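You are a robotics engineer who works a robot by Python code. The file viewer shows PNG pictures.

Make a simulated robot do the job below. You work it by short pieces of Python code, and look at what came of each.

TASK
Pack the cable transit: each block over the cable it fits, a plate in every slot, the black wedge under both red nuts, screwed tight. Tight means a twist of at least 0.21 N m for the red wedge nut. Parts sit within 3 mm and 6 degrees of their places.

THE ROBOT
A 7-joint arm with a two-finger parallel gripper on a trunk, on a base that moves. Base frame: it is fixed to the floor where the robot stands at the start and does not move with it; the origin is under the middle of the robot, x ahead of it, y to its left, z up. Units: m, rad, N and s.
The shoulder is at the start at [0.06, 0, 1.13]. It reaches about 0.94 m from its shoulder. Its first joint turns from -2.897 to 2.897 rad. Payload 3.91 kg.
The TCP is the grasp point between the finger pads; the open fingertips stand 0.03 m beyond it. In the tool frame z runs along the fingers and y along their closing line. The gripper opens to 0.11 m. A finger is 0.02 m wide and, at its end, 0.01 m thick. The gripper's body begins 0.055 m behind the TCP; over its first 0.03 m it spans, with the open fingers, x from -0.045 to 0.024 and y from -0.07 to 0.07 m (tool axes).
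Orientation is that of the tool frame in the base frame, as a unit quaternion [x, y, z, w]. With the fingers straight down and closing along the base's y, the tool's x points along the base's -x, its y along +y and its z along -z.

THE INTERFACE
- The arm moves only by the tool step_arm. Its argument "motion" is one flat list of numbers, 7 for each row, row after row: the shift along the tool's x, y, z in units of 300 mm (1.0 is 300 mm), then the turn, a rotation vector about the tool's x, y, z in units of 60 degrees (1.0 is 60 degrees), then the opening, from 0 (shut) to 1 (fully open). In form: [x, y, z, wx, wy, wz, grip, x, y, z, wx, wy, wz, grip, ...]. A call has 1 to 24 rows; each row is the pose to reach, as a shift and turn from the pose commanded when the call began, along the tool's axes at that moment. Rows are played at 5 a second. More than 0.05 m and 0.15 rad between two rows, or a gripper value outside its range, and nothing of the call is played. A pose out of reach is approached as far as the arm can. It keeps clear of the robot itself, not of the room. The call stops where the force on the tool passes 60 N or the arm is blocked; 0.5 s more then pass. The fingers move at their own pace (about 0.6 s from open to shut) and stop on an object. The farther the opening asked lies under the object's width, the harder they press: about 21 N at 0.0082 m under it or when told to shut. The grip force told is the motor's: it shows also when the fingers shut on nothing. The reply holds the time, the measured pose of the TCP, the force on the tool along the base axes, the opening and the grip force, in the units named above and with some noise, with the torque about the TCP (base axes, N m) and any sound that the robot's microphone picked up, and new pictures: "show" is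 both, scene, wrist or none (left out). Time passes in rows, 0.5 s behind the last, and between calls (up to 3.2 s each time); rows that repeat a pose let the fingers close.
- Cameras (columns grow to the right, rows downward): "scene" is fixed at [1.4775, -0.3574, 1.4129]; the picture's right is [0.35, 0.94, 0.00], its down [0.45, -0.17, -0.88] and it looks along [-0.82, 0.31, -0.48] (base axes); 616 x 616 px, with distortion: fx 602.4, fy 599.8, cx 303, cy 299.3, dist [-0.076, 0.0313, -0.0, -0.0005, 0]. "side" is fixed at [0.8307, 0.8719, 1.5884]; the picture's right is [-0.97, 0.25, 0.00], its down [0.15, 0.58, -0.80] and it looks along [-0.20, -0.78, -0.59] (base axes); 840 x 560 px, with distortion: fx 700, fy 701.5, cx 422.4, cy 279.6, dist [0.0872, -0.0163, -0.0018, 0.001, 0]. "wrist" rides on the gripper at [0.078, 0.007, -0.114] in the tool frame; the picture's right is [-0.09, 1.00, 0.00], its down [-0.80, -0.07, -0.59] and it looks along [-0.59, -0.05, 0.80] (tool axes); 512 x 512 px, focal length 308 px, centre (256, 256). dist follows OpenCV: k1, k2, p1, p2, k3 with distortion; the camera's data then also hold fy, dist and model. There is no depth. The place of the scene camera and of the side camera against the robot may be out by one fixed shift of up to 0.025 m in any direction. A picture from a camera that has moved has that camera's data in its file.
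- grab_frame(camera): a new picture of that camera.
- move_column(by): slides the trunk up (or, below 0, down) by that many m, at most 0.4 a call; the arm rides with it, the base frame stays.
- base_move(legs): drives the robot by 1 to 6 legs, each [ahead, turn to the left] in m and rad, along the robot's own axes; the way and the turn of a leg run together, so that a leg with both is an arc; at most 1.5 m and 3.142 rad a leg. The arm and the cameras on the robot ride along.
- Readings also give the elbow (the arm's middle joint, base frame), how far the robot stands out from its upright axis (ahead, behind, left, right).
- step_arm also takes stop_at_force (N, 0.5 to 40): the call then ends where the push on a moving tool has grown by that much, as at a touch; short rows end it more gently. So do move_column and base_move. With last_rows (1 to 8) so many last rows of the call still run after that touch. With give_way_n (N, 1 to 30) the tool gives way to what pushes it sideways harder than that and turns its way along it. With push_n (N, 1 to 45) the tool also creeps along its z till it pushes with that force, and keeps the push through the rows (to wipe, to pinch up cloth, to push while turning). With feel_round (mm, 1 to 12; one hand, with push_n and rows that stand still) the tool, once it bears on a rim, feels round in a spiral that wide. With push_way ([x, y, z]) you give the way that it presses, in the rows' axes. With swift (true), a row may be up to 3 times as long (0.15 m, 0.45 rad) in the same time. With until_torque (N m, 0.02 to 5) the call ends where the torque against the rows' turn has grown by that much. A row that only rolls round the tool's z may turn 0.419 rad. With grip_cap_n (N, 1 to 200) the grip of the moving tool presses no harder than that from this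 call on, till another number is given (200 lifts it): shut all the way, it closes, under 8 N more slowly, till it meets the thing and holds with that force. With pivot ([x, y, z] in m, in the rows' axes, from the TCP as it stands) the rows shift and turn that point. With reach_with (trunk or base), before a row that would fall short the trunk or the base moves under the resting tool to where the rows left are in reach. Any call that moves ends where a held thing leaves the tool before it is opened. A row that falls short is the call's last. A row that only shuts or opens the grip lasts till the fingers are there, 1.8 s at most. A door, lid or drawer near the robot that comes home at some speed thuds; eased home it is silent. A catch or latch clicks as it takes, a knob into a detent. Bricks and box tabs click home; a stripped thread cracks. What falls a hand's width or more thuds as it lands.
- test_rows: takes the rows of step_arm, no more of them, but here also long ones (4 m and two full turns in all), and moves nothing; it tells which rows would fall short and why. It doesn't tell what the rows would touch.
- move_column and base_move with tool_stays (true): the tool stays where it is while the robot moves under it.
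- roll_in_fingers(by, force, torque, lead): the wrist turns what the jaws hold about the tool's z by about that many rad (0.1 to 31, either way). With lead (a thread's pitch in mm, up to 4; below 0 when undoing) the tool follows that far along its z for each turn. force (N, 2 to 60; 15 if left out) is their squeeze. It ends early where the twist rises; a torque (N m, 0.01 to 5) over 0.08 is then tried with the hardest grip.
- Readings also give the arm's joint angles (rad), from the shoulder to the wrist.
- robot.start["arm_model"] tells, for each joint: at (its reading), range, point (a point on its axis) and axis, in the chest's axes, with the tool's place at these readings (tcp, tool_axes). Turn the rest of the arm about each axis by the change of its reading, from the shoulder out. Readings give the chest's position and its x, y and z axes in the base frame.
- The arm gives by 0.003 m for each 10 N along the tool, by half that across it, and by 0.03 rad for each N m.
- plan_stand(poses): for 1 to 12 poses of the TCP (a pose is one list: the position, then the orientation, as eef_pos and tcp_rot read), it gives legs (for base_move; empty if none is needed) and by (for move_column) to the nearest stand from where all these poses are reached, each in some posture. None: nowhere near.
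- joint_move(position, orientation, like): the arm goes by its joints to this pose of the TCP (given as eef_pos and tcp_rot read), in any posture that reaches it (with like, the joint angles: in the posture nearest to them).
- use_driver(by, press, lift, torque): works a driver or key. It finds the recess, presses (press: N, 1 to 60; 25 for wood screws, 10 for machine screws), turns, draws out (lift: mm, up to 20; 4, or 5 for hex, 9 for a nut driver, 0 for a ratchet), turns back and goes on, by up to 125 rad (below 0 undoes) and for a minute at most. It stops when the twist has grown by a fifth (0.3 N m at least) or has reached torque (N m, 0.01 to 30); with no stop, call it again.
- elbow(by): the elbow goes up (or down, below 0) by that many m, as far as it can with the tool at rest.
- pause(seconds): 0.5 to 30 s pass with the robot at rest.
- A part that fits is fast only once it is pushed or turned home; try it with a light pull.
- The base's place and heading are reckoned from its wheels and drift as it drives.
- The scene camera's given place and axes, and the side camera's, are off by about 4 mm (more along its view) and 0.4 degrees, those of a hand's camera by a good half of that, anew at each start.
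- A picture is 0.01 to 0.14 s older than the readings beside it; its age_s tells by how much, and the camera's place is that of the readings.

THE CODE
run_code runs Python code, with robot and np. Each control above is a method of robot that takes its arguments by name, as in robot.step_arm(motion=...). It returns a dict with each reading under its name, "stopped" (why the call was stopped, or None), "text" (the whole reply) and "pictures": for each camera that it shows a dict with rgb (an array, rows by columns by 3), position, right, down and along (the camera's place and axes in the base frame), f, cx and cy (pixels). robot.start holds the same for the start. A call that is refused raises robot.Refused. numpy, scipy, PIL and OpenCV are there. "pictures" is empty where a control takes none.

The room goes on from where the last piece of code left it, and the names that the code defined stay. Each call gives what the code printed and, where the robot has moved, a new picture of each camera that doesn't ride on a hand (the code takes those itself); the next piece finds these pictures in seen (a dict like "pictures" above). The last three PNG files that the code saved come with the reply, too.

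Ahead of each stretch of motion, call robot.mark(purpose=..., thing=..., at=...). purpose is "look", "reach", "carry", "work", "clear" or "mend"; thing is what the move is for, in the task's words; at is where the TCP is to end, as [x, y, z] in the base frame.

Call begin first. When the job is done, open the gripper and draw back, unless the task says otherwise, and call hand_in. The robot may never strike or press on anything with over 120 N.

Request:
begin()

```text
The code runs in /workdir/runs/start0.
time: 0.0
eef_pos: [0.3972, 0.0304, 1.2035]
tcp_rot: [-0.001, 1.0, 0.0, -0.001]
contact_force: [0.2, 1.4, 0.0]
moment: [0.0, 0.0, 0.03]
finger_gap: 0.1102
finger_force: 0.1
joint angles: [-0.215, -0.093, -0.115, 2.068, -0.012, 1.166, 0.105]
elbow: [0.0644, -0.0018, 1.5112]
trunk travel left (down, up): [-0.575, 0.035]
robot x, y, heading: [-0.0015, -0.001, -0.005]
stands out: [0.443, 0.25, 0.258, 0.258]
chest position: [-0.0011, 0.0009, 1.1302]
chest axes: [[1.0, 0.0, 0.0], [0.0, 1.0, -0.0001], [0.0, 0.0001, 1.0]]
at 0 s; pictures: scene, side
```

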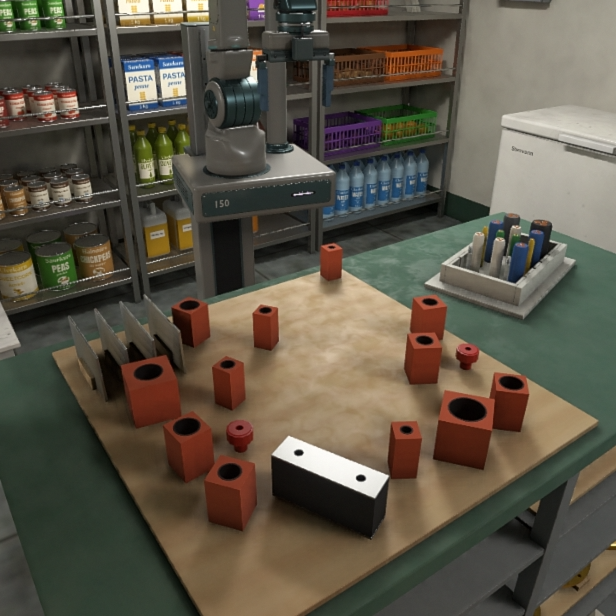

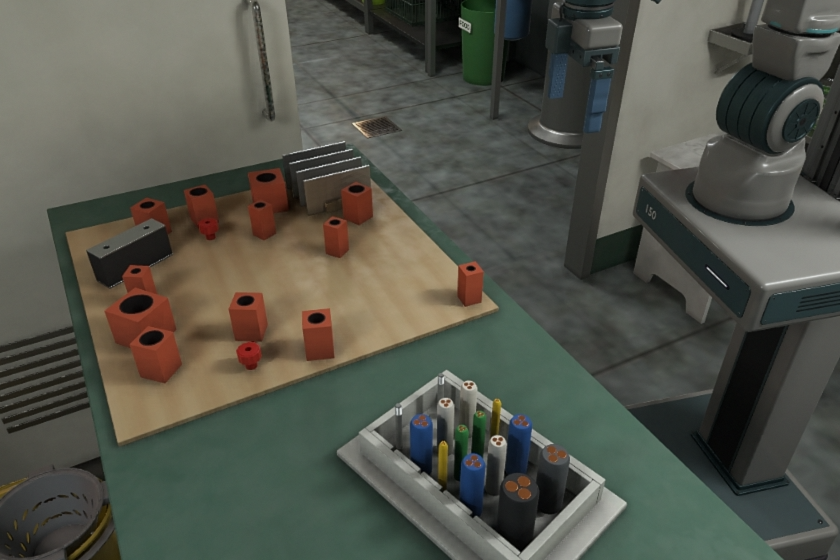

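```python
from PIL import Image
import cv2, os
print(robot.start.keys())
for k,v in robot.start.items():
    if k not in('pictures',): print(k, v)
for k,p in robot.start['pictures'].items():
    print(k,{a:b for a,b in p.items() if a!='rgb'})
r=robot.grab_frame(camera='wrist')
print(r.keys())
print({a:b for a,b in r['pictures']['wrist'].items() if a!='rgb'})
Image.fromarray(r['pictures']['wrist']['rgb']).save('w0.png')
S=robot.start['pictures']
Image.fromarray(S['side']['rgb']).crop((320,350,640,560)).resize((1280,840),Image.LANCZOS).save('a.png')
Image.fromarray(S['scene']['rgb']).crop((410,195,590,325)).resize((1260,910),Image.LANCZOS).save('b.png')
print(os.listdir('.'))
```

```text
dict_keys(['stopped', 'text', 'time', 'eef_pos', 'tcp_rot', 'contact_force', 'moment', 'finger_gap', 'finger_force', 'joint angles', 'elbow', 'trunk travel left (down, up)', 'robot x, y, heading', 'stands out', 'chest position', 'chest axes', 'pictures', 'arm_model'])
stopped None
text time: 0.0
eef_pos: [0.3972, 0.0304, 1.2035]
tcp_rot: [-0.001, 1.0, 0.0, -0.001]
contact_force: [0.2, 1.4, 0.0]
moment: [0.0, 0.0, 0.03]
finger_gap: 0.1102
finger_force: 0.1
joint angles: [-0.215, -0.093, -0.115, 2.068, -0.012, 1.166, 0.105]
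elbow: [0.0644, -0.0018, 1.5112]
trunk travel left (down, up): [-0.575, 0.035]
robot x, y, heading: [-0.0015, -0.001, -0.005]
stands out: [0.443, 0.25, 0.258, 0.258]
chest position: [-0.0011, 0.0009, 1.1302]
chest axes: [[1.0, 0.0, 0.0], [0.0, 1.0, -0.0001], [0.0, 0.0001, 1.0]]
time 0.0
eef_pos [0.3972, 0.0304, 1.2035]
tcp_rot [-0.001, 1.0, 0.0, -0.001]
contact_force [0.2, 1.4, 0.0]
moment [0.0, 0.0, 0.03]
finger_gap 0.1102
finger_force 0.1
joint angles [-0.215, -0.093, -0.115, 2.068, -0.012, 1.166, 0.105]
elbow [0.0644, -0.0018, 1.5112]
trunk travel left (down, up) [-0.575, 0.035]
robot x, y, heading [-0.0015, -0.001, -0.005]
stands out [0.443, 0.25, 0.258, 0.258]
chest position [-0.0011, 0.0009, 1.1302]
chest axes [[1.0, 0.0, 0.0], [0.0, 1.0, -0.0001], [0.0, 0.0001, 1.0]]
arm_model {'at': [-0.21433, -0.09285, -0.11432, 2.06822, -0.01152, 1.16571, 0.10507], 'range': [[-2.86234, 2.86234], [-1.46608, 2.05949], [-2.56563, 2.56563], [0.03491, 2.56563], [-2.86234, 2.86234], [-2.00713, 2.00713], [-3.00197, 3.00197]], 'point': [[0.06, -0.0001, -0.1599], [0.06, -0.0001, 0.0001], [0.0496, -0.0024, 0.1136], [0.063, -0.0039, 0.3819], [0.1802, 0.008, 0.3725], [0.3978, 0.0309, 0.2787], [0.3977, 0.0309, 0.2087]], 'axis': [[0.0, 0.0001, -1.0], [-0.2127, 0.9771, 0.0001], [-0.0906, -0.0198, 0.9957], [-0.1002, 0.9949, 0.0107], [0.914, 0.0963, -0.3941], [-0.1047, 0.9945, 0.0001], [-0.0001, 0.0001, -1.0]], 'slides': [False, False, False, False, False, False, False], 'tcp': [0.3977, 0.031, 0.0737], 'tool_axes': [[-1.0, 0.0001, 0.0001], [0.0001, 1.0, 0.0001], [-0.0001, 0.0001, -1.0]]}
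scene {'position': array([ 1.4775, -0.3574,  1.4129]), 'right': array([0.3543, 0.9351, 0.    ]), 'down': array([ 0.4512, -0.1709, -0.8759]), 'along': array([-0.8191,  0.3103, -0.4825]), 'f': 602.4, 'cx': 303.0, 'cy': 299.3, 'fy': 599.8, 'dist': array([-0.076 ,  0.0313, -0.    , -0.0005,  0.    ]), 'model': 'radial', 'age_s': 0.038}
wrist {'position': array([0.3202, 0.037 , 1.3188]), 'right': array([ 8.850e-02,  9.961e-01, -3.000e-04]), 'down': array([ 0.8006, -0.0709,  0.5949]), 'along': array([ 0.5926, -0.0529, -0.8038]), 'f': 308.1, 'cx': 256.0, 'cy': 256.0, 'age_s': 0.028}
side {'position': array([0.8307, 0.8719, 1.5884]), 'right': array([-0.9691,  0.2465,  0.    ]), 'down': array([ 0.1466,  0.5763, -0.804 ]), 'along': array([-0.1982, -0.7791, -0.5947]), 'f': 700.0, 'cx': 422.4, 'cy': 279.6, 'fy': 701.5, 'dist': array([ 0.0872, -0.0163, -0.0018,  0.001 ,  0.    ]), 'model': 'radial', 'age_s': 0.041}
dict_keys(['stopped', 'text', 'taken', 'pictures'])
{'position': array([0.3202, 0.037 , 1.3188]), 'right': array([ 8.850e-02,  9.961e-01, -3.000e-04]), 'down': array([ 0.8006, -0.0709,  0.5949]), 'along': array([ 0.5926, -0.0529, -0.8038]), 'f': 308.1, 'cx': 256.0, 'cy': 256.0, 'age_s': 0.028}
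['now.json', '.link', '.new', 'a.png', '.mark', '.shown', 'printed.txt', 'w0.png', 'pics', 'b.png']
at 0 s; pictures: w0.png, a.png, b.png
```

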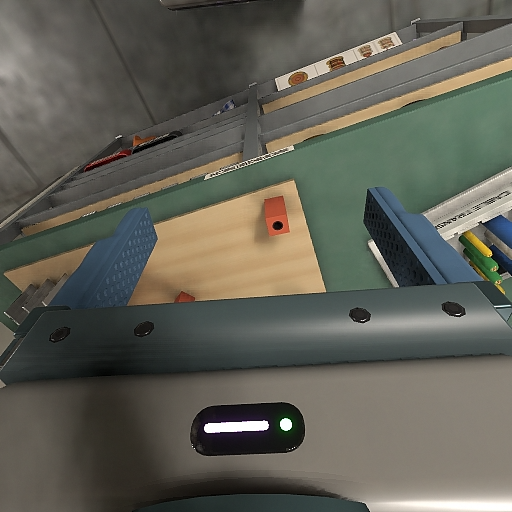

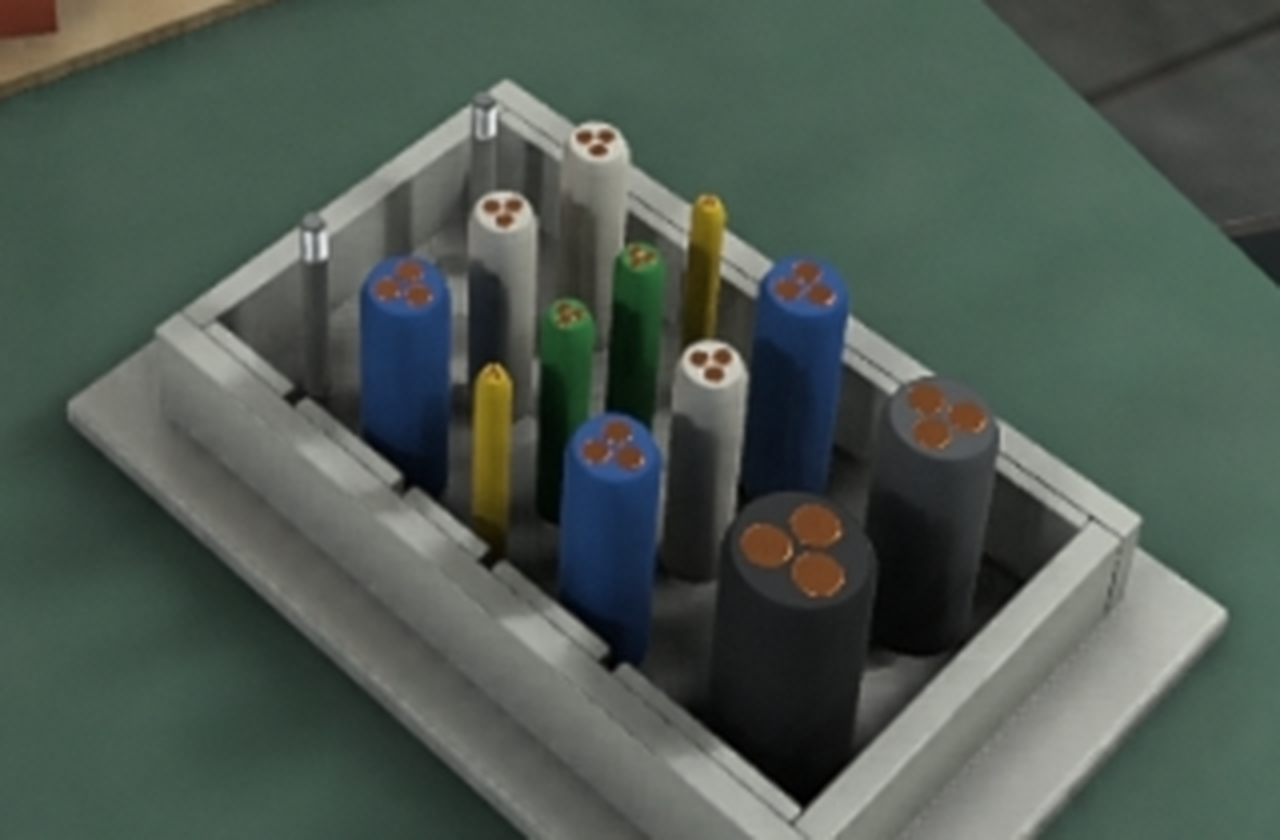

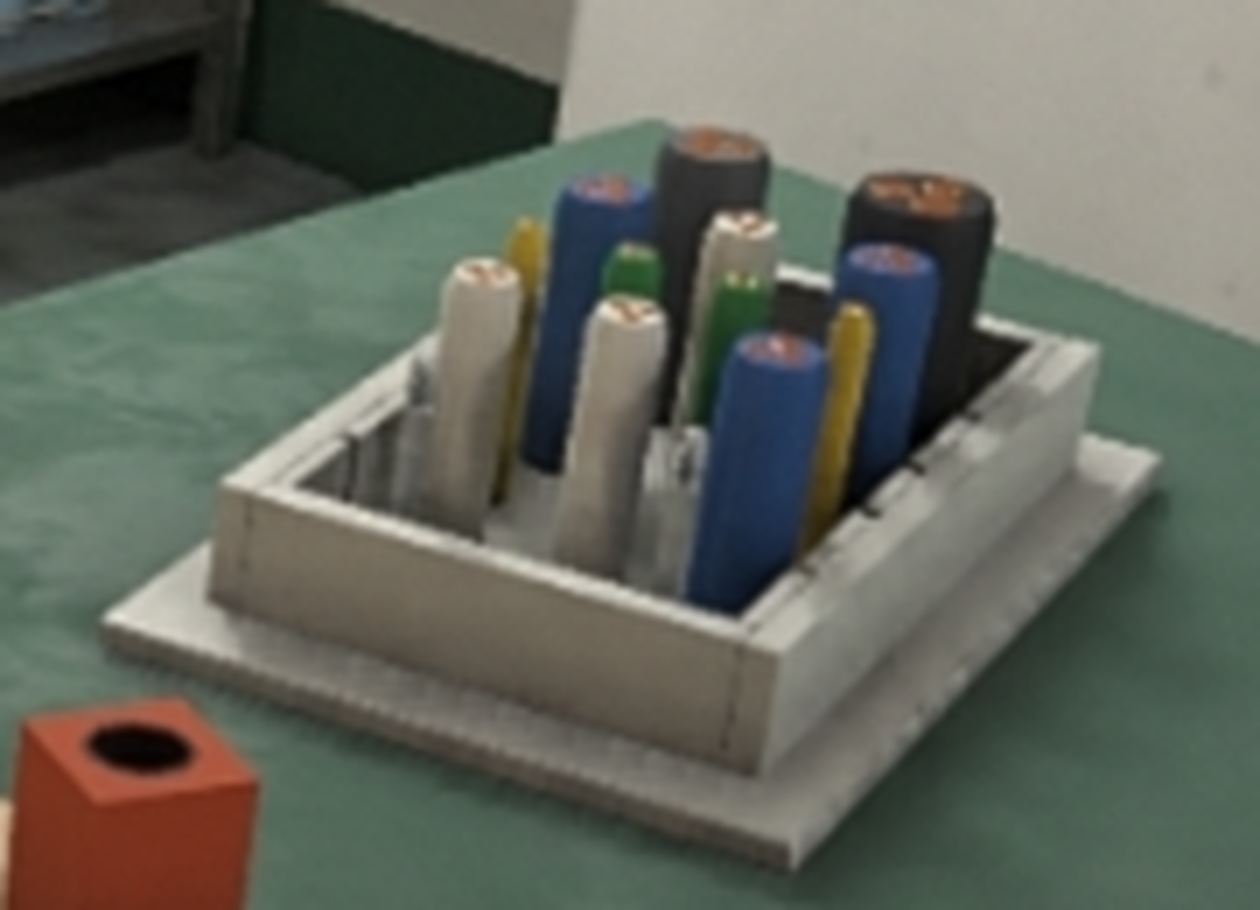

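```python
def avg(cam,n=8):
    ims=[];p=None
    for i in range(n):
        p=robot.grab_frame(camera=cam)['pictures'][cam]; ims.append(p['rgb'].astype(float))
    q=dict(p); q['rgb']=np.clip(np.mean(ims,0),0,255).astype(np.uint8); q['f32']=np.mean(ims,0); return q
SC0=avg('scene',12); SD0=avg('side',12); W0=avg('wrist',6)
def crop(p,box,s,name,grid=True,pts=None):
    im=p['rgb'] if isinstance(p,dict) else p
    x0,y0,x1,y1=box
    c=im[y0:y1,x0:x1]
    c=cv2.resize(c,None,fx=s,fy=s,interpolation=cv2.INTER_CUBIC).copy()
    if grid:
        st=10 if s>=4 else 20
        if s<2: st=50
        for x in range((x0+st-1)//st*st,x1,st):
            X=int((x-x0+0.5)*s); cv2.line(c,(X,0),(X,8),(255,255,0),1); cv2.putText(c,str(x),(X-12,20),0,0.36,(255,255,0),1)
        for y in range((y0+st-1)//st*st,y1,st):
            Y=int((y-y0+0.5)*s); cv2.line(c,(0,Y),(8,Y),(255,255,0),1); cv2.putText(c,str(y),(10,Y+4),0,0.36,(255,255,0),1)
    if pts is not None:
        for q in pts:
            cv2.circle(c,(int((q[0]-x0+0.5)*s),int((q[1]-y0+0.5)*s)),2,(0,255,255),-1)
    Image.fromarray(c).save(name)
crop(SC0,(50,280,300,545),5,'a.png')
crop(SC0,(260,230,540,545),4,'b.png')
crop(SD0,(70,130,390,390),4,'c.png')
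```

```text
at 0 s; pictures: a.png, b.png, c.png
```

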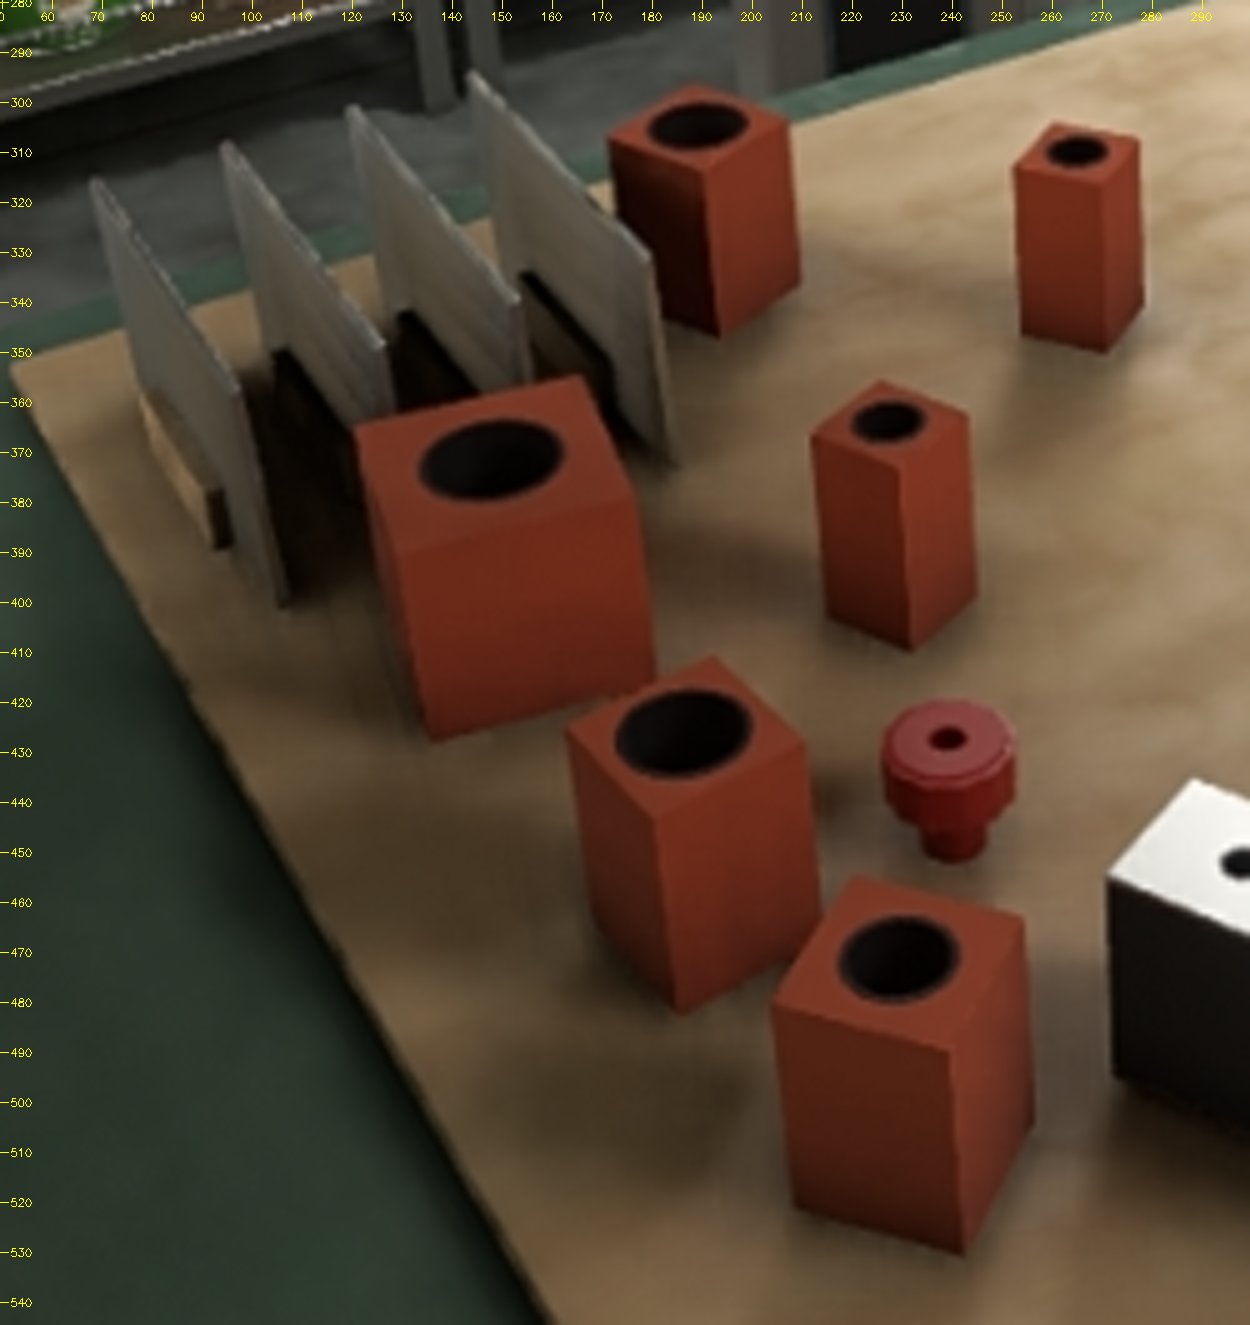

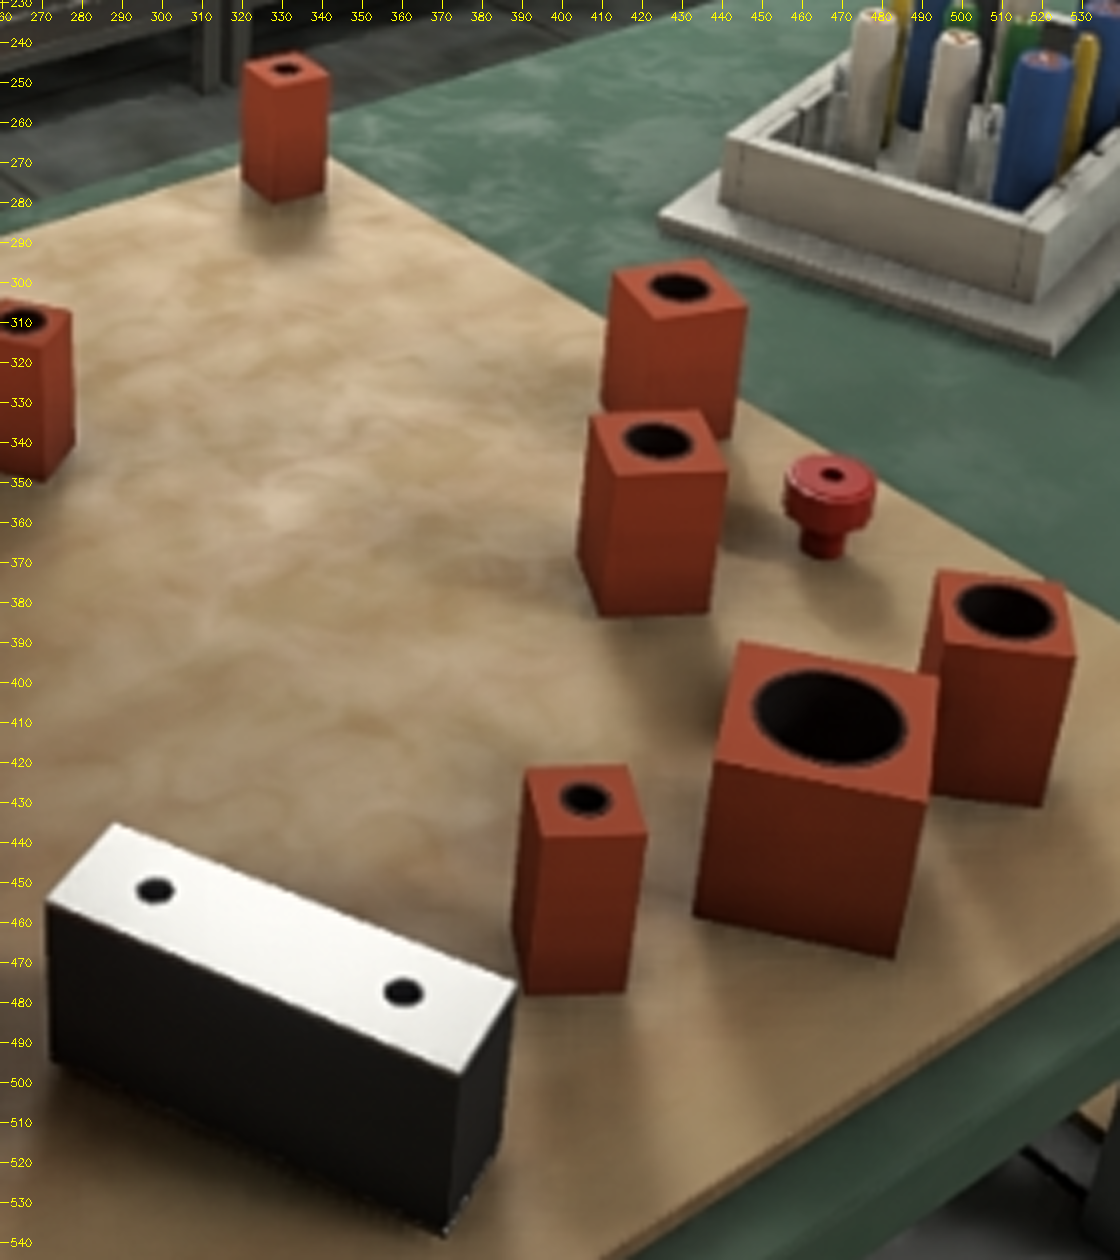

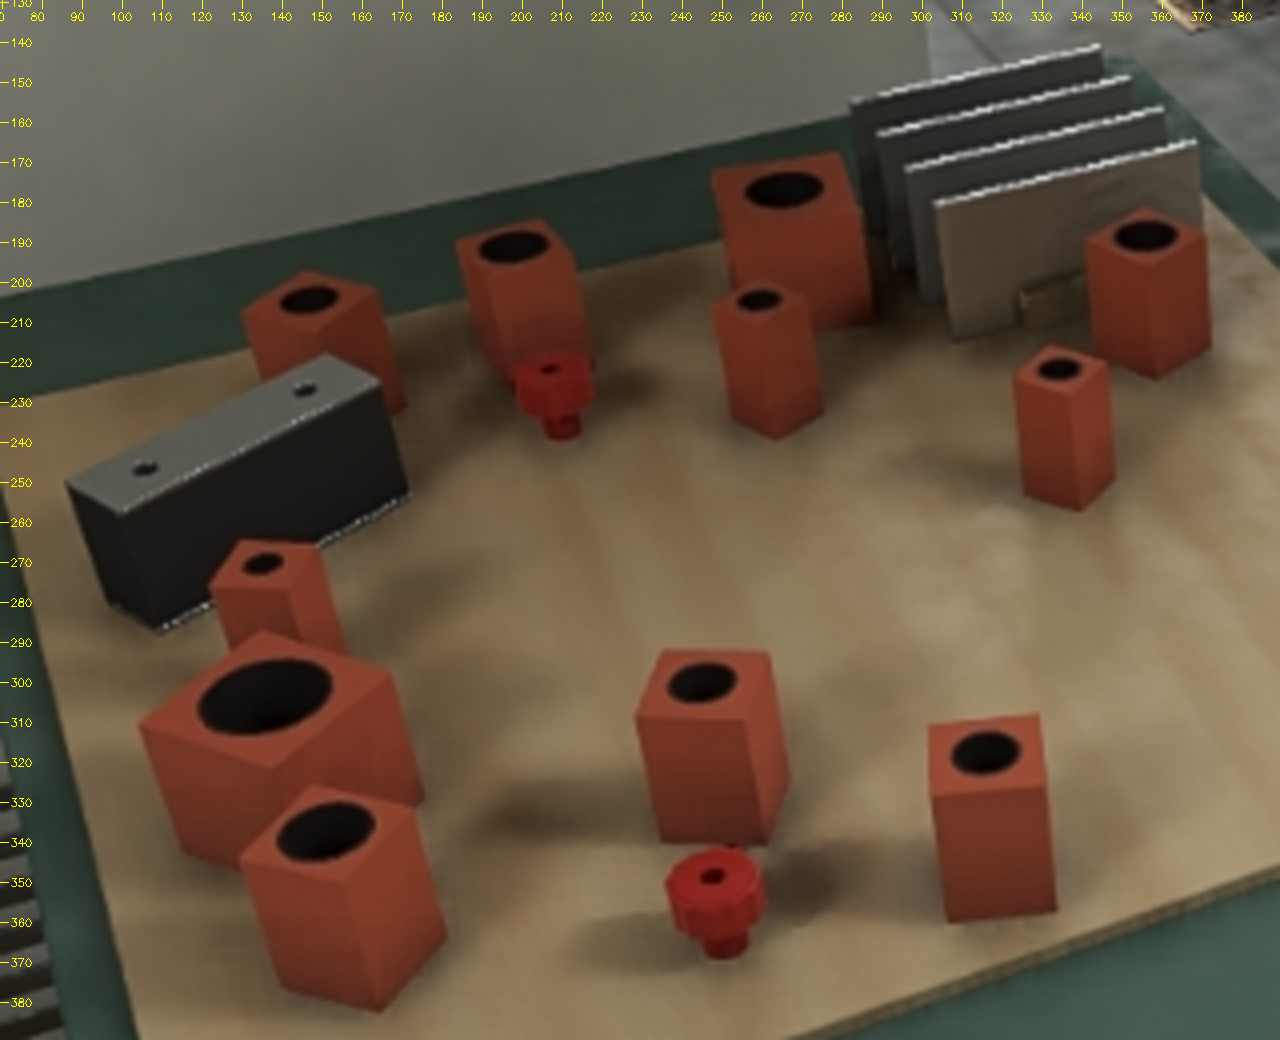

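```python
from scipy.spatial.transform import Rotation as Rot
from scipy.optimize import least_squares
from scipy.ndimage import map_coordinates
np.set_printoptions(precision=4,suppress=True,linewidth=160)
def camR(p):
    R=np.array([p['right'],p['down'],p['along']],float); u,s,vt=np.linalg.svd(R); return u@vt
def Kof(p): return np.array([[p['f'],0,p['cx']],[0,p.get('fy',p['f']),p['cy']],[0,0,1.]])
def proj(p,X):
    X=np.atleast_2d(np.asarray(X,float)); c=(X-np.asarray(p['position']))@camR(p).T
    x=c[:,0]/c[:,2]; y=c[:,1]/c[:,2]
    if p.get('dist') is not None:
        k1,k2,p1,p2,k3=p['dist']; r2=x*x+y*y; g=1+k1*r2+k2*r2**2+k3*r2**3
        x,y=x*g+2*p1*x*y+p2*(r2+2*x*x), y*g+p1*(r2+2*y*y)+2*p2*x*y
    return np.stack([p['f']*x+p['cx'],p.get('fy',p['f'])*y+p['cy']],1)
def rays(p,uv):
    uv=np.atleast_2d(np.asarray(uv,float))
    d=p.get('dist'); d=np.zeros(5) if d is None else np.asarray(d,float)
    n=cv2.undistortPoints(uv.reshape(-1,1,2),Kof(p),d).reshape(-1,2)
    v=np.c_[n,np.ones(len(n))]@camR(p); return v/np.linalg.norm(v,axis=1,keepdims=True)
def onz(p,uv,z):
    v=rays(p,uv); o=np.asarray(p['position']); return o+v*((z-o[2])/v[:,2])[:,None]
def tri(obs):
    A=np.zeros((3,3));b=np.zeros(3)
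    for p,uv in obs:
        v=rays(p,uv)[0]; M=np.eye(3)-np.outer(v,v); A+=M; b+=M@np.asarray(p['position'])
    X=np.linalg.solve(A,b); return X,[ (proj(p,X)[0]-uv) for p,uv in obs]
def samp(im,uv):
    uv=np.asarray(uv); return map_coordinates(im,[uv[...,1],uv[...,0]],order=1,mode='nearest')
def holefit(p,uv,rmax=24,ch=0):
    im=p['f32'][...,ch] if 'f32' in p else p['rgb'][...,ch].astype(float)
    c=np.array(uv,float)
    for it in range(2):
        pts=[]
        for a in np.linspace(0,2*np.pi,48,endpoint=False):
            d=np.array([np.cos(a),np.sin(a)]); t=np.arange(0,rmax,0.1); s=samp(im,c+t[:,None]*d)
            lo=s[:8].mean(); idx=np.argmax(s>lo+45)
            if idx==0: continue
            hi=s[idx:idx+18].max(); th=(lo+hi)/2; j=np.argmax(s>th); pts.append(c+t[j]*d)
        pts=np.array(pts); e=cv2.fitEllipse(pts.astype(np.float32)); c=np.array(e[0])
    return c,pts,e
H0={'A':((331,246.5),(470,267)),'B':((189.3,304.5),(356,188.5)),'C':((265,309.5),(334.3,221.8)),'D':((227,363.8),(259.3,204.5)),'E':((148,371.5),(265.5,176.8)),'F':((186.3,426),(198,191)),'G':((229.3,471),(147,204.3)),'H':((406,429.3),(135.3,270.3)),'I':((467,408.7),(136,303.5)),'J':((511,382),(151,337)),'K':((424,339.5),(245,300)),'L':((429.3,301.3),(316,317.5)),'W1':((298.3,452),(146,226.8)),'W2':((360.5,477.5),(106,246.5)),'N1':((239.3,427),(207,221.7)),'N2':((467.5,348),(247.7,348.5))}
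HF={}
def circ(P):
    A=np.c_[2*P[:,:2],np.ones(len(P))]; s=np.linalg.lstsq(A,(P[:,:2]**2).sum(1),rcond=None)[0]; return s[:2],np.sqrt(s[2]+s[0]**2+s[1]**2)
for k,(a,b) in H0.items():
    try:
        ca,pa,ea=holefit(SC0,a); cb,pb,eb=holefit(SD0,b)
        if k[0]=='N': ca,cb=np.array(a),np.array(b)
        X,res=tri([(SC0,ca),(SD0,cb)]); HF[k]=(ca,cb,pa,pb)
        print(k,ca.round(1),cb.round(1),X,np.round(res,1).ravel(),'dia',round(2000*circ(onz(SC0,pa,X[2]))[1],1),round(2000*circ(onz(SD0,pb,X[2]))[1],1))
    except Exception as ex: print(k,ex)
crop(SD0,(330,360,630,560),4,'a.png')
crop(SC0,(415,200,585,325),7,'b.png')
crop(W0,(200,140,512,320),4,'c.png')
```

```text
A [331.1 246.8] [470.4 267.9] [0.5468 0.0492 0.9666] [-0.6 -0.9 -0.6  1.2] dia 12.1 12.8
B [189.  304.8] [356.  188.6] [ 0.6725 -0.238   0.9664] [-0.4 -0.6 -0.2  0.5] dia 28.8 28.2
C [265.  309.8] [334.4 221.9] [ 0.7274 -0.1347  0.9663] [-0.5 -0.8 -0.4  0.8] dia 17.6 17.1
D [227.2 363.9] [259.3 204.7] [ 0.8446 -0.2228  0.966 ] [-0.5 -0.7 -0.3  0.6] dia 18.0 17.7
E [147.9 371.6] [265.6 177.1] [ 0.8263 -0.3216  0.966 ] [-0.3 -0.5 -0.2  0.4] dia 35.3 34.9
F [186.2 426.3] [197.9 191.4] [ 0.9464 -0.2964  0.9654] [-0.5 -0.7 -0.3  0.4] dia 29.6 28.5
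G [229.3 471.3] [146.9 204.6] [ 1.0303 -0.2691  0.9654] [-0.7 -0.9 -0.4  0.6] dia 23.6 23.0
H [405.9 429.4] [135.3 270.5] [ 1.0369 -0.0697  0.9656] [-1.4 -1.3 -1.   1. ] dia 12.6 13.6
I [467.  409.1] [135.8 303.8] [1.0311 0.0143 0.9654] [-1.6 -1.3 -1.3  1.2] dia 42.7 43.3
J [511.  382.5] [151.  337.6] [1.0073 0.0951 0.9656] [-1.7 -1.3 -1.6  1.4] dia 28.3 29.7
K [424.2 339.8] [245.1 300.3] [0.883  0.0448 0.9659] [-1.1 -1.2 -1.   1.2] dia 22.3 23.2
L [429.6 301.5] [316.  317.8] [0.7904 0.1094 0.9661] [-1.1 -1.2 -1.   1.5] dia 21.4 23.1
W1 [298.4 452.3] [146.  227.3] [ 1.0282 -0.1936  0.9651] [-1.  -1.1 -0.6  0.8] dia 9.4 8.7
W2 [360.4 477.7] [106. 247.] [ 1.0847 -0.1481  0.965 ] [-1.3 -1.3 -0.8  0.8] dia 9.5 8.5
N1 OpenCV(4.12.0) /io/opencv/modules/imgproc/src/shapedescr.cpp:356: error: (-215:Assertion failed) n >= 0 && (depth == CV_32F || depth == CV_32S) in function 'fitEllipseNoDirect'

N2 [467.5 348. ] [247.7 348.5] [0.8873 0.117  0.938 ] [-1.2 -1.1 -1.2  1.4] dia 8.1 8.1
at 0 s; pictures: a.png, b.png, c.png
```

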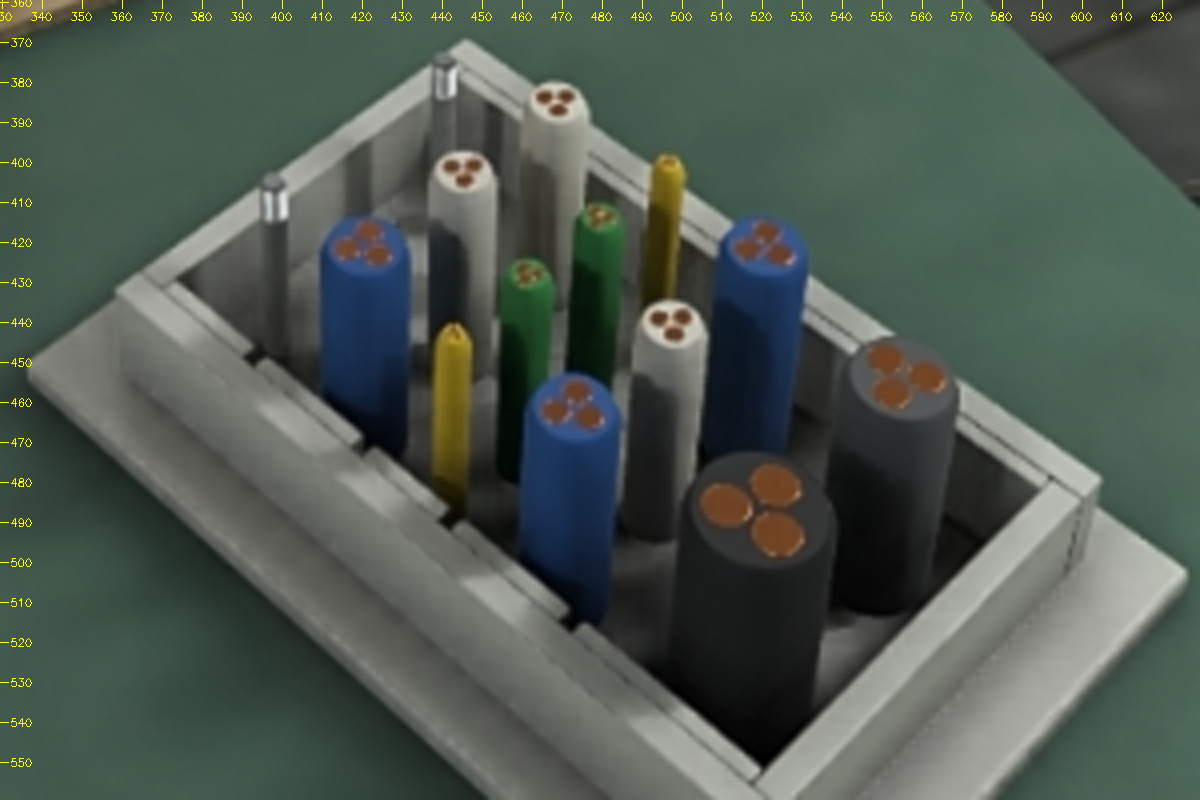

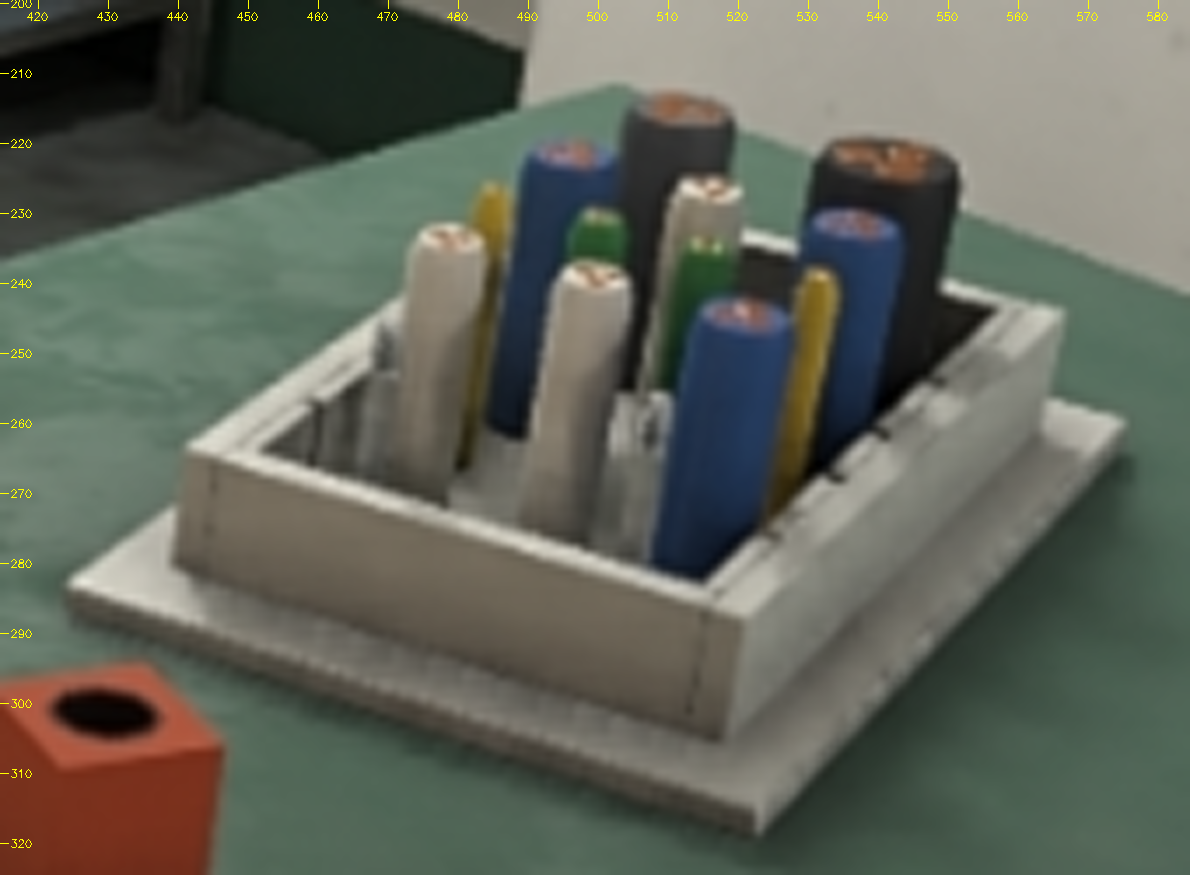

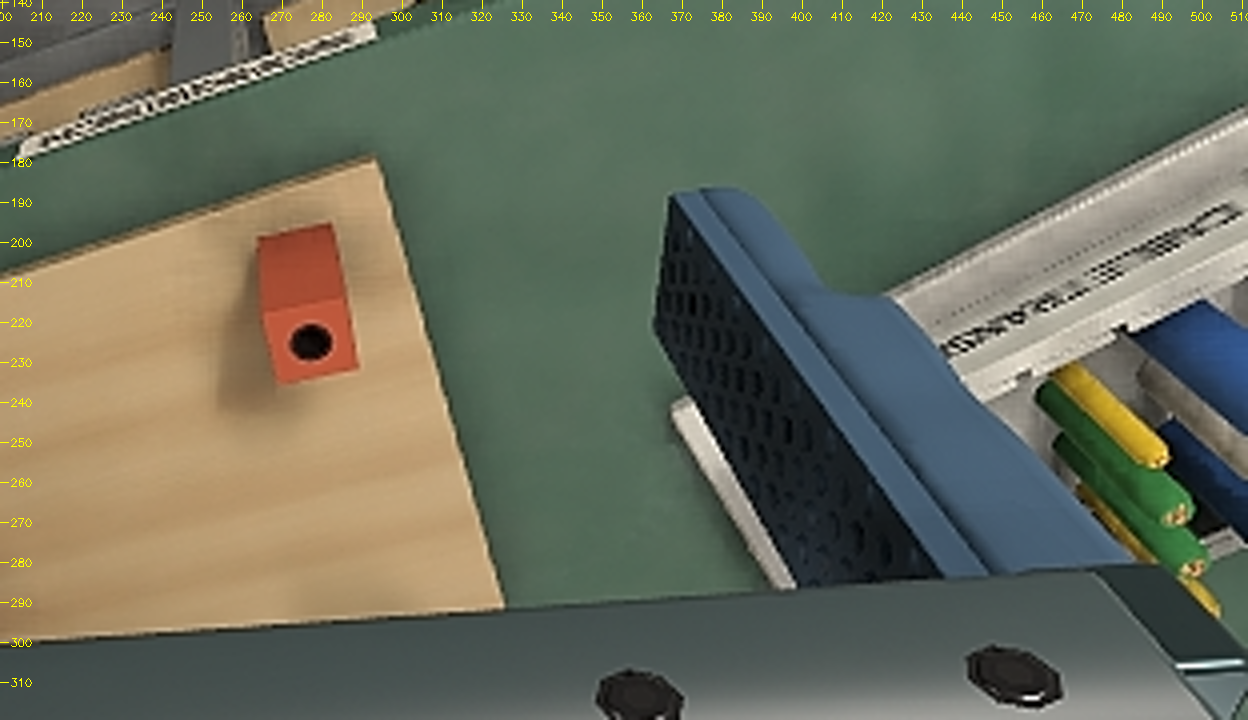

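```python
F0={'w1':((479,233.5),(468.5,384.5)),'w2':((499.5,238.5),(445.3,402)),'b1':((521.3,244.3),(421,420.8)),
'y1':((484.8,226),(497,399.8)),'g1':((500,230.3),(479.5,413)),'g2':((515.5,234),(461.3,427.3)),'y2':((531.5,238.3),(443,442)),
'b2':((496.3,221.5),(520.8,420.8)),'w3':((515.8,226.3),(497.3,440.3)),'b3':((537,231.5),(473,461)),
'gr':((511.5,215),(555,453.7)),'bk':((541,222.3),(519.3,486.7)),
's1':((470,246),(440.7,374.5)),'s2':((507.5,256.5),(397.8,404.5)),
'fc1':((441,263.5),(445.8,369)),'fc2':((521,287.7),(358.7,432)),'bc2':((523,315),(336.7,452)),
'p1a':((144,294),(368.5,164.7)),'p1b':((179,331.5),(303.5,180)),'p2a':((119.7,301),(360.5,156.5)),'p2b':((153.3,339.7),(296,171.3)),
'p3a':((94.7,308),(352,148.7)),'p3b':((126.3,349),(289,162.7)),'p4a':((68.5,315.5),(344.7,140.7)),'p4b':((97.5,358),(282,154.5)),
'p1c':((185.5,372.5),(307.5,214.5)),'N1':((239.3,427),(207,221.7)),
'Kb':((409.7,383.3),(235,340)),'Lb':((442,339),(306.5,360)),'brd':((598.5,421.5),(118,443.5)),'brd2':((52,353.5),(356,148))}
for k,(a,b) in F0.items():
    X,res=tri([(SC0,np.array(a)),(SD0,np.array(b))]); print(k,X,np.round(res,1).ravel())
X,res=tri([(SC0,HF['A'][0]),(SD0,HF['A'][1])]); print(proj(W0,X), onz(W0,[277.3,224.8],X[2]))
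for k,uv in {'y1':(489.5,254.5),'g1':(494,267.8),'g2':(498,281)}.items():
    X,res=tri([(SC0,np.array(F0[k][0])),(SD0,np.array(F0[k][1]))]); print(k,X,proj(W0,X),onz(W0,uv,X[2]))
print(proj(SC0,robot.start['eef_pos']),proj(SD0,robot.start['eef_pos']))
crop(SC0,(240,0,350,130),8,'a.png')
crop(SD0,(530,0,650,150),7,'b.png')
```

```text
w1 [0.6323 0.3079 0.9896] [-1.1 -1.3 -1.4  2.2]
w2 [0.6667 0.3283 0.99  ] [-1.1 -1.1 -1.3  2. ]
b1 [0.7013 0.3492 0.9898] [-1.3 -1.2 -1.6  2.3]
y1 [0.6072 0.3394 0.9901] [-0.8 -1.  -1.1  1.8]
g1 [0.6337 0.3541 0.9898] [-1.1 -1.2 -1.4  2.2]
g2 [0.6598 0.3694 0.9902] [-1.  -1.1 -1.4  2.1]
y2 [0.6856 0.3846 0.99  ] [-1.3 -1.2 -1.7  2.5]
b2 [0.5924 0.3764 0.9895] [-1.1 -1.2 -1.5  2.5]
w3 [0.627  0.396  0.9894] [-1.  -1.1 -1.4  2.2]
b3 [0.6618 0.4169 0.9897] [-1.3 -1.3 -1.8  2.7]
gr [0.5732 0.4279 0.9891] [-1.  -1.1 -1.4  2.4]
bk [0.6252 0.458  0.9887] [-1.1 -1.1 -1.6  2.5]
s1 [0.6566 0.2731 0.9794] [-1.  -1.1 -1.2  1.9]
s2 [0.7186 0.3083 0.9794] [-1.  -1.  -1.2  1.8]
fc1 [0.6369 0.2291 0.943 ] [-1.  -1.2 -1.1  1.9]
fc2 [0.7671 0.3059 0.9425] [-1.4 -1.2 -1.6  2.1]
bc2 [0.7945 0.2968 0.9049] [-1.2 -1.  -1.4  1.7]
p1a [ 0.6372 -0.2993  0.979 ] [-0.3 -0.6 -0.2  0.5]
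p1b [ 0.7621 -0.2691  0.9782] [-0.7 -1.1 -0.4  0.9]
p2a [ 0.6456 -0.3367  0.9785] [-0.4 -0.6 -0.2  0.5]
p2b [ 0.7714 -0.3055  0.9784] [-0.6 -1.  -0.3  0.8]
p3a [ 0.6555 -0.3737  0.9787] [-0.3 -0.4 -0.1  0.4]
p3b [ 0.7806 -0.3424  0.9781] [-0.8 -1.3 -0.4  1. ]
p4a [ 0.6638 -0.4113  0.9786] [-0.4 -0.7 -0.2  0.6]
p4b [ 0.7899 -0.3797  0.9783] [-0.7 -1.1 -0.3  0.8]
p1c [ 0.7622 -0.2668  0.9081] [-0.6 -0.8 -0.3  0.7]
N1 [ 0.9368 -0.2341  0.9382] [-0.7 -0.9 -0.4  0.7]
Kb [0.8992 0.0304 0.8955] [ 5.4  5.2  4.6 -5.5]
Lb [0.8115 0.1258 0.9064] [-1.2 -1.2 -1.2  1.6]
brd [1.0532 0.2124 0.9024] [-2.5 -1.4 -2.6  1.8]
brd2 [ 0.6427 -0.4521  0.925 ] [-5.9 -9.7 -2.8  7.7]
[[279.8715 234.6031]] [[0.5312 0.0464 0.9666]]
y1 [0.6072 0.3394 0.9901] [[496.6204 265.4032]] [[0.5873 0.3231 0.9901]]
g1 [0.6337 0.3541 0.9898] [[500.3437 279.2837]] [[0.6114 0.3376 0.9898]]
g2 [0.6598 0.3694 0.9902] [[504.5255 292.3472]] [[0.6363 0.3517 0.9902]]
[[292.1181 100.1545]] [[577.5031 104.8058]]
at 0 s; pictures: a.png, b.png
```

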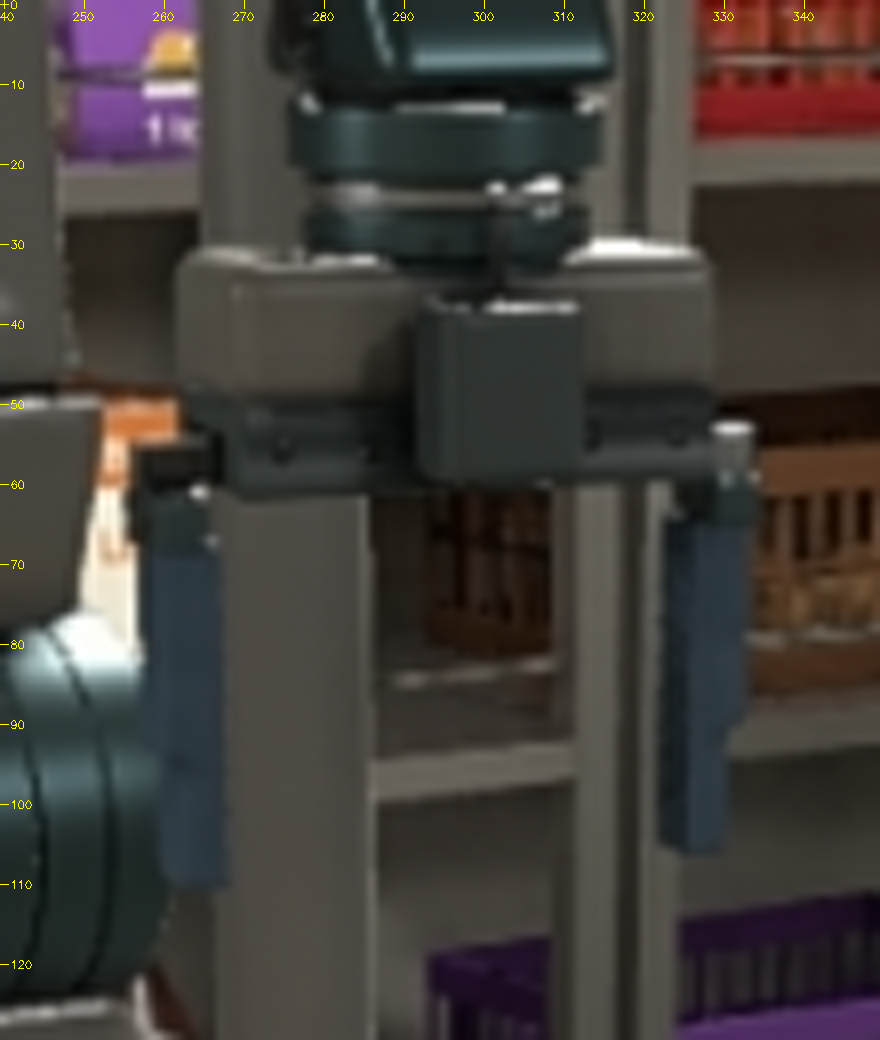

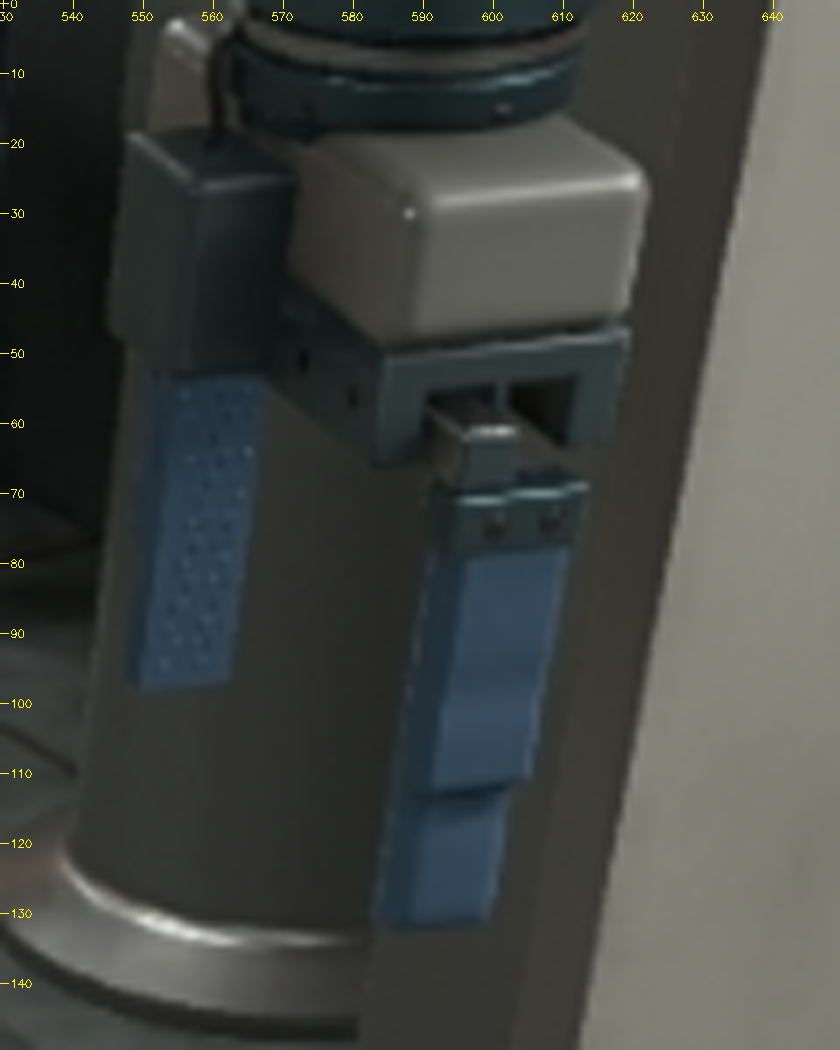

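```python
def adj(p,d):
    q=dict(p); R=camR(p)@Rot.from_rotvec(d[3:6]).as_matrix().T
    q['right'],q['down'],q['along']=R; q['position']=np.asarray(p['position'])+d[:3]; return q
obsS={k:(HF[k][0],HF[k][1]) for k in HF}
obsS.update({k:(np.array(a),np.array(b)) for k,(a,b) in F0.items() if k not in('Kb','brd2','brd')})
keys=list(obsS); X0=np.array([tri([(SC0,obsS[k][0]),(SD0,obsS[k][1])])[0] for k in keys])
wobs={'A':(277.3,224.8),'y1':(489.5,254.5),'g1':(494,267.8),'g2':(498,281)}
tcp=np.array([0.3965,0.0315,1.2037])
fing=[('sd',tcp+[0.01,-0.055,0.0-0.03],(550,98)),('sd',tcp+[-0.01,-0.055,-0.03],(562.5,96.5)),('sd',tcp+[0.01,0.065,-0.03],(586,132.5)),('sd',tcp+[-0.01,0.065,-0.03],(599.5,130.5)),
('sc',tcp+[0.01,-0.065,-0.03],(259.5,110.5)),('sc',tcp+[0.01,0.065,-0.03],(330,105.7))]
def res(x):
    sh=x[:3]; a=adj(SC0,x[3:9]+np.r_[sh,0,0,0]); b=adj(SD0,x[9:15]+np.r_[sh,0,0,0]); w=adj(W0,x[15:21]); X=x[21:].reshape(-1,3)
    r=[(proj(a,X)-np.array([obsS[k][0] for k in keys])).ravel()/0.4,(proj(b,X)-np.array([obsS[k][1] for k in keys])).ravel()/0.4]
    for k,uv in wobs.items(): r.append((proj(w,X[keys.index(k)])[0]-uv)/0.5)
    for c,P,uv in fing: r.append((proj(a if c=='sc' else b,P)[0]-uv)/1.0)
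    r+= [sh/0.02,x[3:6]/0.004,x[6:9]/0.006,x[9:12]/0.004,x[12:15]/0.006,x[15:18]/0.002,x[18:21]/0.0035]
    zs=X[[keys.index(k) for k in 'ABCDEFGHIJKL'],2]; r.append((zs-zs.mean())/0.0003)
    zs=X[[keys.index(k) for k in ['w1','w2','b1','y1','g1','g2','y2','b2','w3','b3','gr','bk']],2]; r.append((zs-zs.mean())/0.0005)
    return np.concatenate(r)
s=least_squares(res,np.r_[np.zeros(21),X0.ravel()])
x=s.x; print(x[:21].reshape(-1,3), np.sqrt(np.mean(s.fun**2)))
SC1=adj(SC0,x[3:9]+np.r_[x[:3],0,0,0]); SD1=adj(SD0,x[9:15]+np.r_[x[:3],0,0,0])
P1=dict(zip(keys,x[21:].reshape(-1,3)))
for k in P1: print(k,P1[k])
for c,P,uv in fing: print(proj(SC1 if c=='sc' else SD1,P)[0]-uv)
zt=P1['A'][2]-0.066
print('table edge side',onz(SD1,[(355,143),(560,333),(700,464),(48,210)],zt))
print('table edge scene',onz(SC1,[(0,361),(200,301),(420,235),(502,212),(616,443),(330,616)],zt))
crop(SD0,(600,100,840,560),2,'a.png')
crop(SC0,(150,100,370,320),4,'b.png')
crop(W0,(0,0,512,256),2,'c.png')
```

```text
[[-0.0078  0.0041 -0.0183]
 [-0.0016  0.0003 -0.001 ]
 [ 0.0023  0.0003  0.0036]
 [ 0.0012 -0.0001  0.0002]
 [ 0.0003 -0.0013  0.0005]
 [-0.0004  0.0023 -0.0013]
 [ 0.002   0.0015  0.0003]] 0.4041562910414211
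A [0.54   0.0505 0.9484]
B [ 0.6665 -0.2354  0.9484]
C [ 0.7211 -0.1322  0.9484]
D [ 0.8385 -0.2198  0.9484]
E [ 0.8205 -0.3183  0.9484]
F [ 0.9405 -0.2927  0.9483]
G [ 1.0241 -0.2652  0.9484]
H [ 1.0301 -0.0663  0.9484]
I [1.0241 0.0176 0.9483]
J [1.     0.0983 0.9484]
K [0.8761 0.0474 0.9484]
L [0.7834 0.1116 0.9484]
W1 [ 1.0219 -0.1899  0.948 ]
W2 [ 1.078  -0.1443  0.948 ]
N2 [0.8802 0.1197 0.9206]
w1 [0.6245 0.3096 0.9717]
w2 [0.6589 0.33   0.9719]
b1 [0.6934 0.351  0.9719]
y1 [0.5996 0.341  0.9719]
g1 [0.6257 0.3559 0.9718]
g2 [0.6519 0.3711 0.9719]
y2 [0.6776 0.3863 0.9719]
b2 [0.5844 0.378  0.9716]
w3 [0.6191 0.3979 0.9716]
b3 [0.6537 0.4186 0.9718]
gr [0.5653 0.4298 0.9715]
bk [0.6172 0.4601 0.9714]
s1 [0.6491 0.2749 0.9615]
s2 [0.7111 0.3103 0.9615]
fc1 [0.6295 0.2309 0.9252]
fc2 [0.7595 0.3082 0.925 ]
bc2 [0.787  0.2994 0.8875]
p1a [ 0.6313 -0.2967  0.9608]
p1b [ 0.7563 -0.2662  0.9603]
p2a [ 0.6398 -0.334   0.9603]
p2b [ 0.7657 -0.3023  0.9605]
p3a [ 0.6498 -0.3708  0.9606]
p3b [ 0.7751 -0.3391  0.9601]
p4a [ 0.6583 -0.4082  0.9604]
p4b [ 0.7844 -0.3762  0.9603]
p1c [ 0.7563 -0.2636  0.8905]
N1 [ 0.9307 -0.2305  0.9209]
Lb [0.8044 0.1284 0.889 ]
[ 0.1255 -0.2286]
[ 0.6316 -0.2066]
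[-0.4773 -0.09  ]
[0.2398 0.1385]
[2.4073 0.56  ]
[-1.3824  0.5735]
table edge side [[ 0.6165 -0.5561  0.8824]
 [ 0.4305  0.1556  0.8824]
 [ 0.365   0.4184  0.8824]
 [ 1.218  -0.4063  0.8824]]
table edge scene [[ 0.6201 -0.5208  0.8824]
 [ 0.5401 -0.1972  0.8824]
 [ 0.41    0.3199  0.8824]
 [ 0.3503  0.5847  0.8824]
 [ 1.0837  0.2099  0.8824]
 [ 1.1673 -0.2129  0.8824]]
at 0 s; pictures: a.png, b.png, c.png
```

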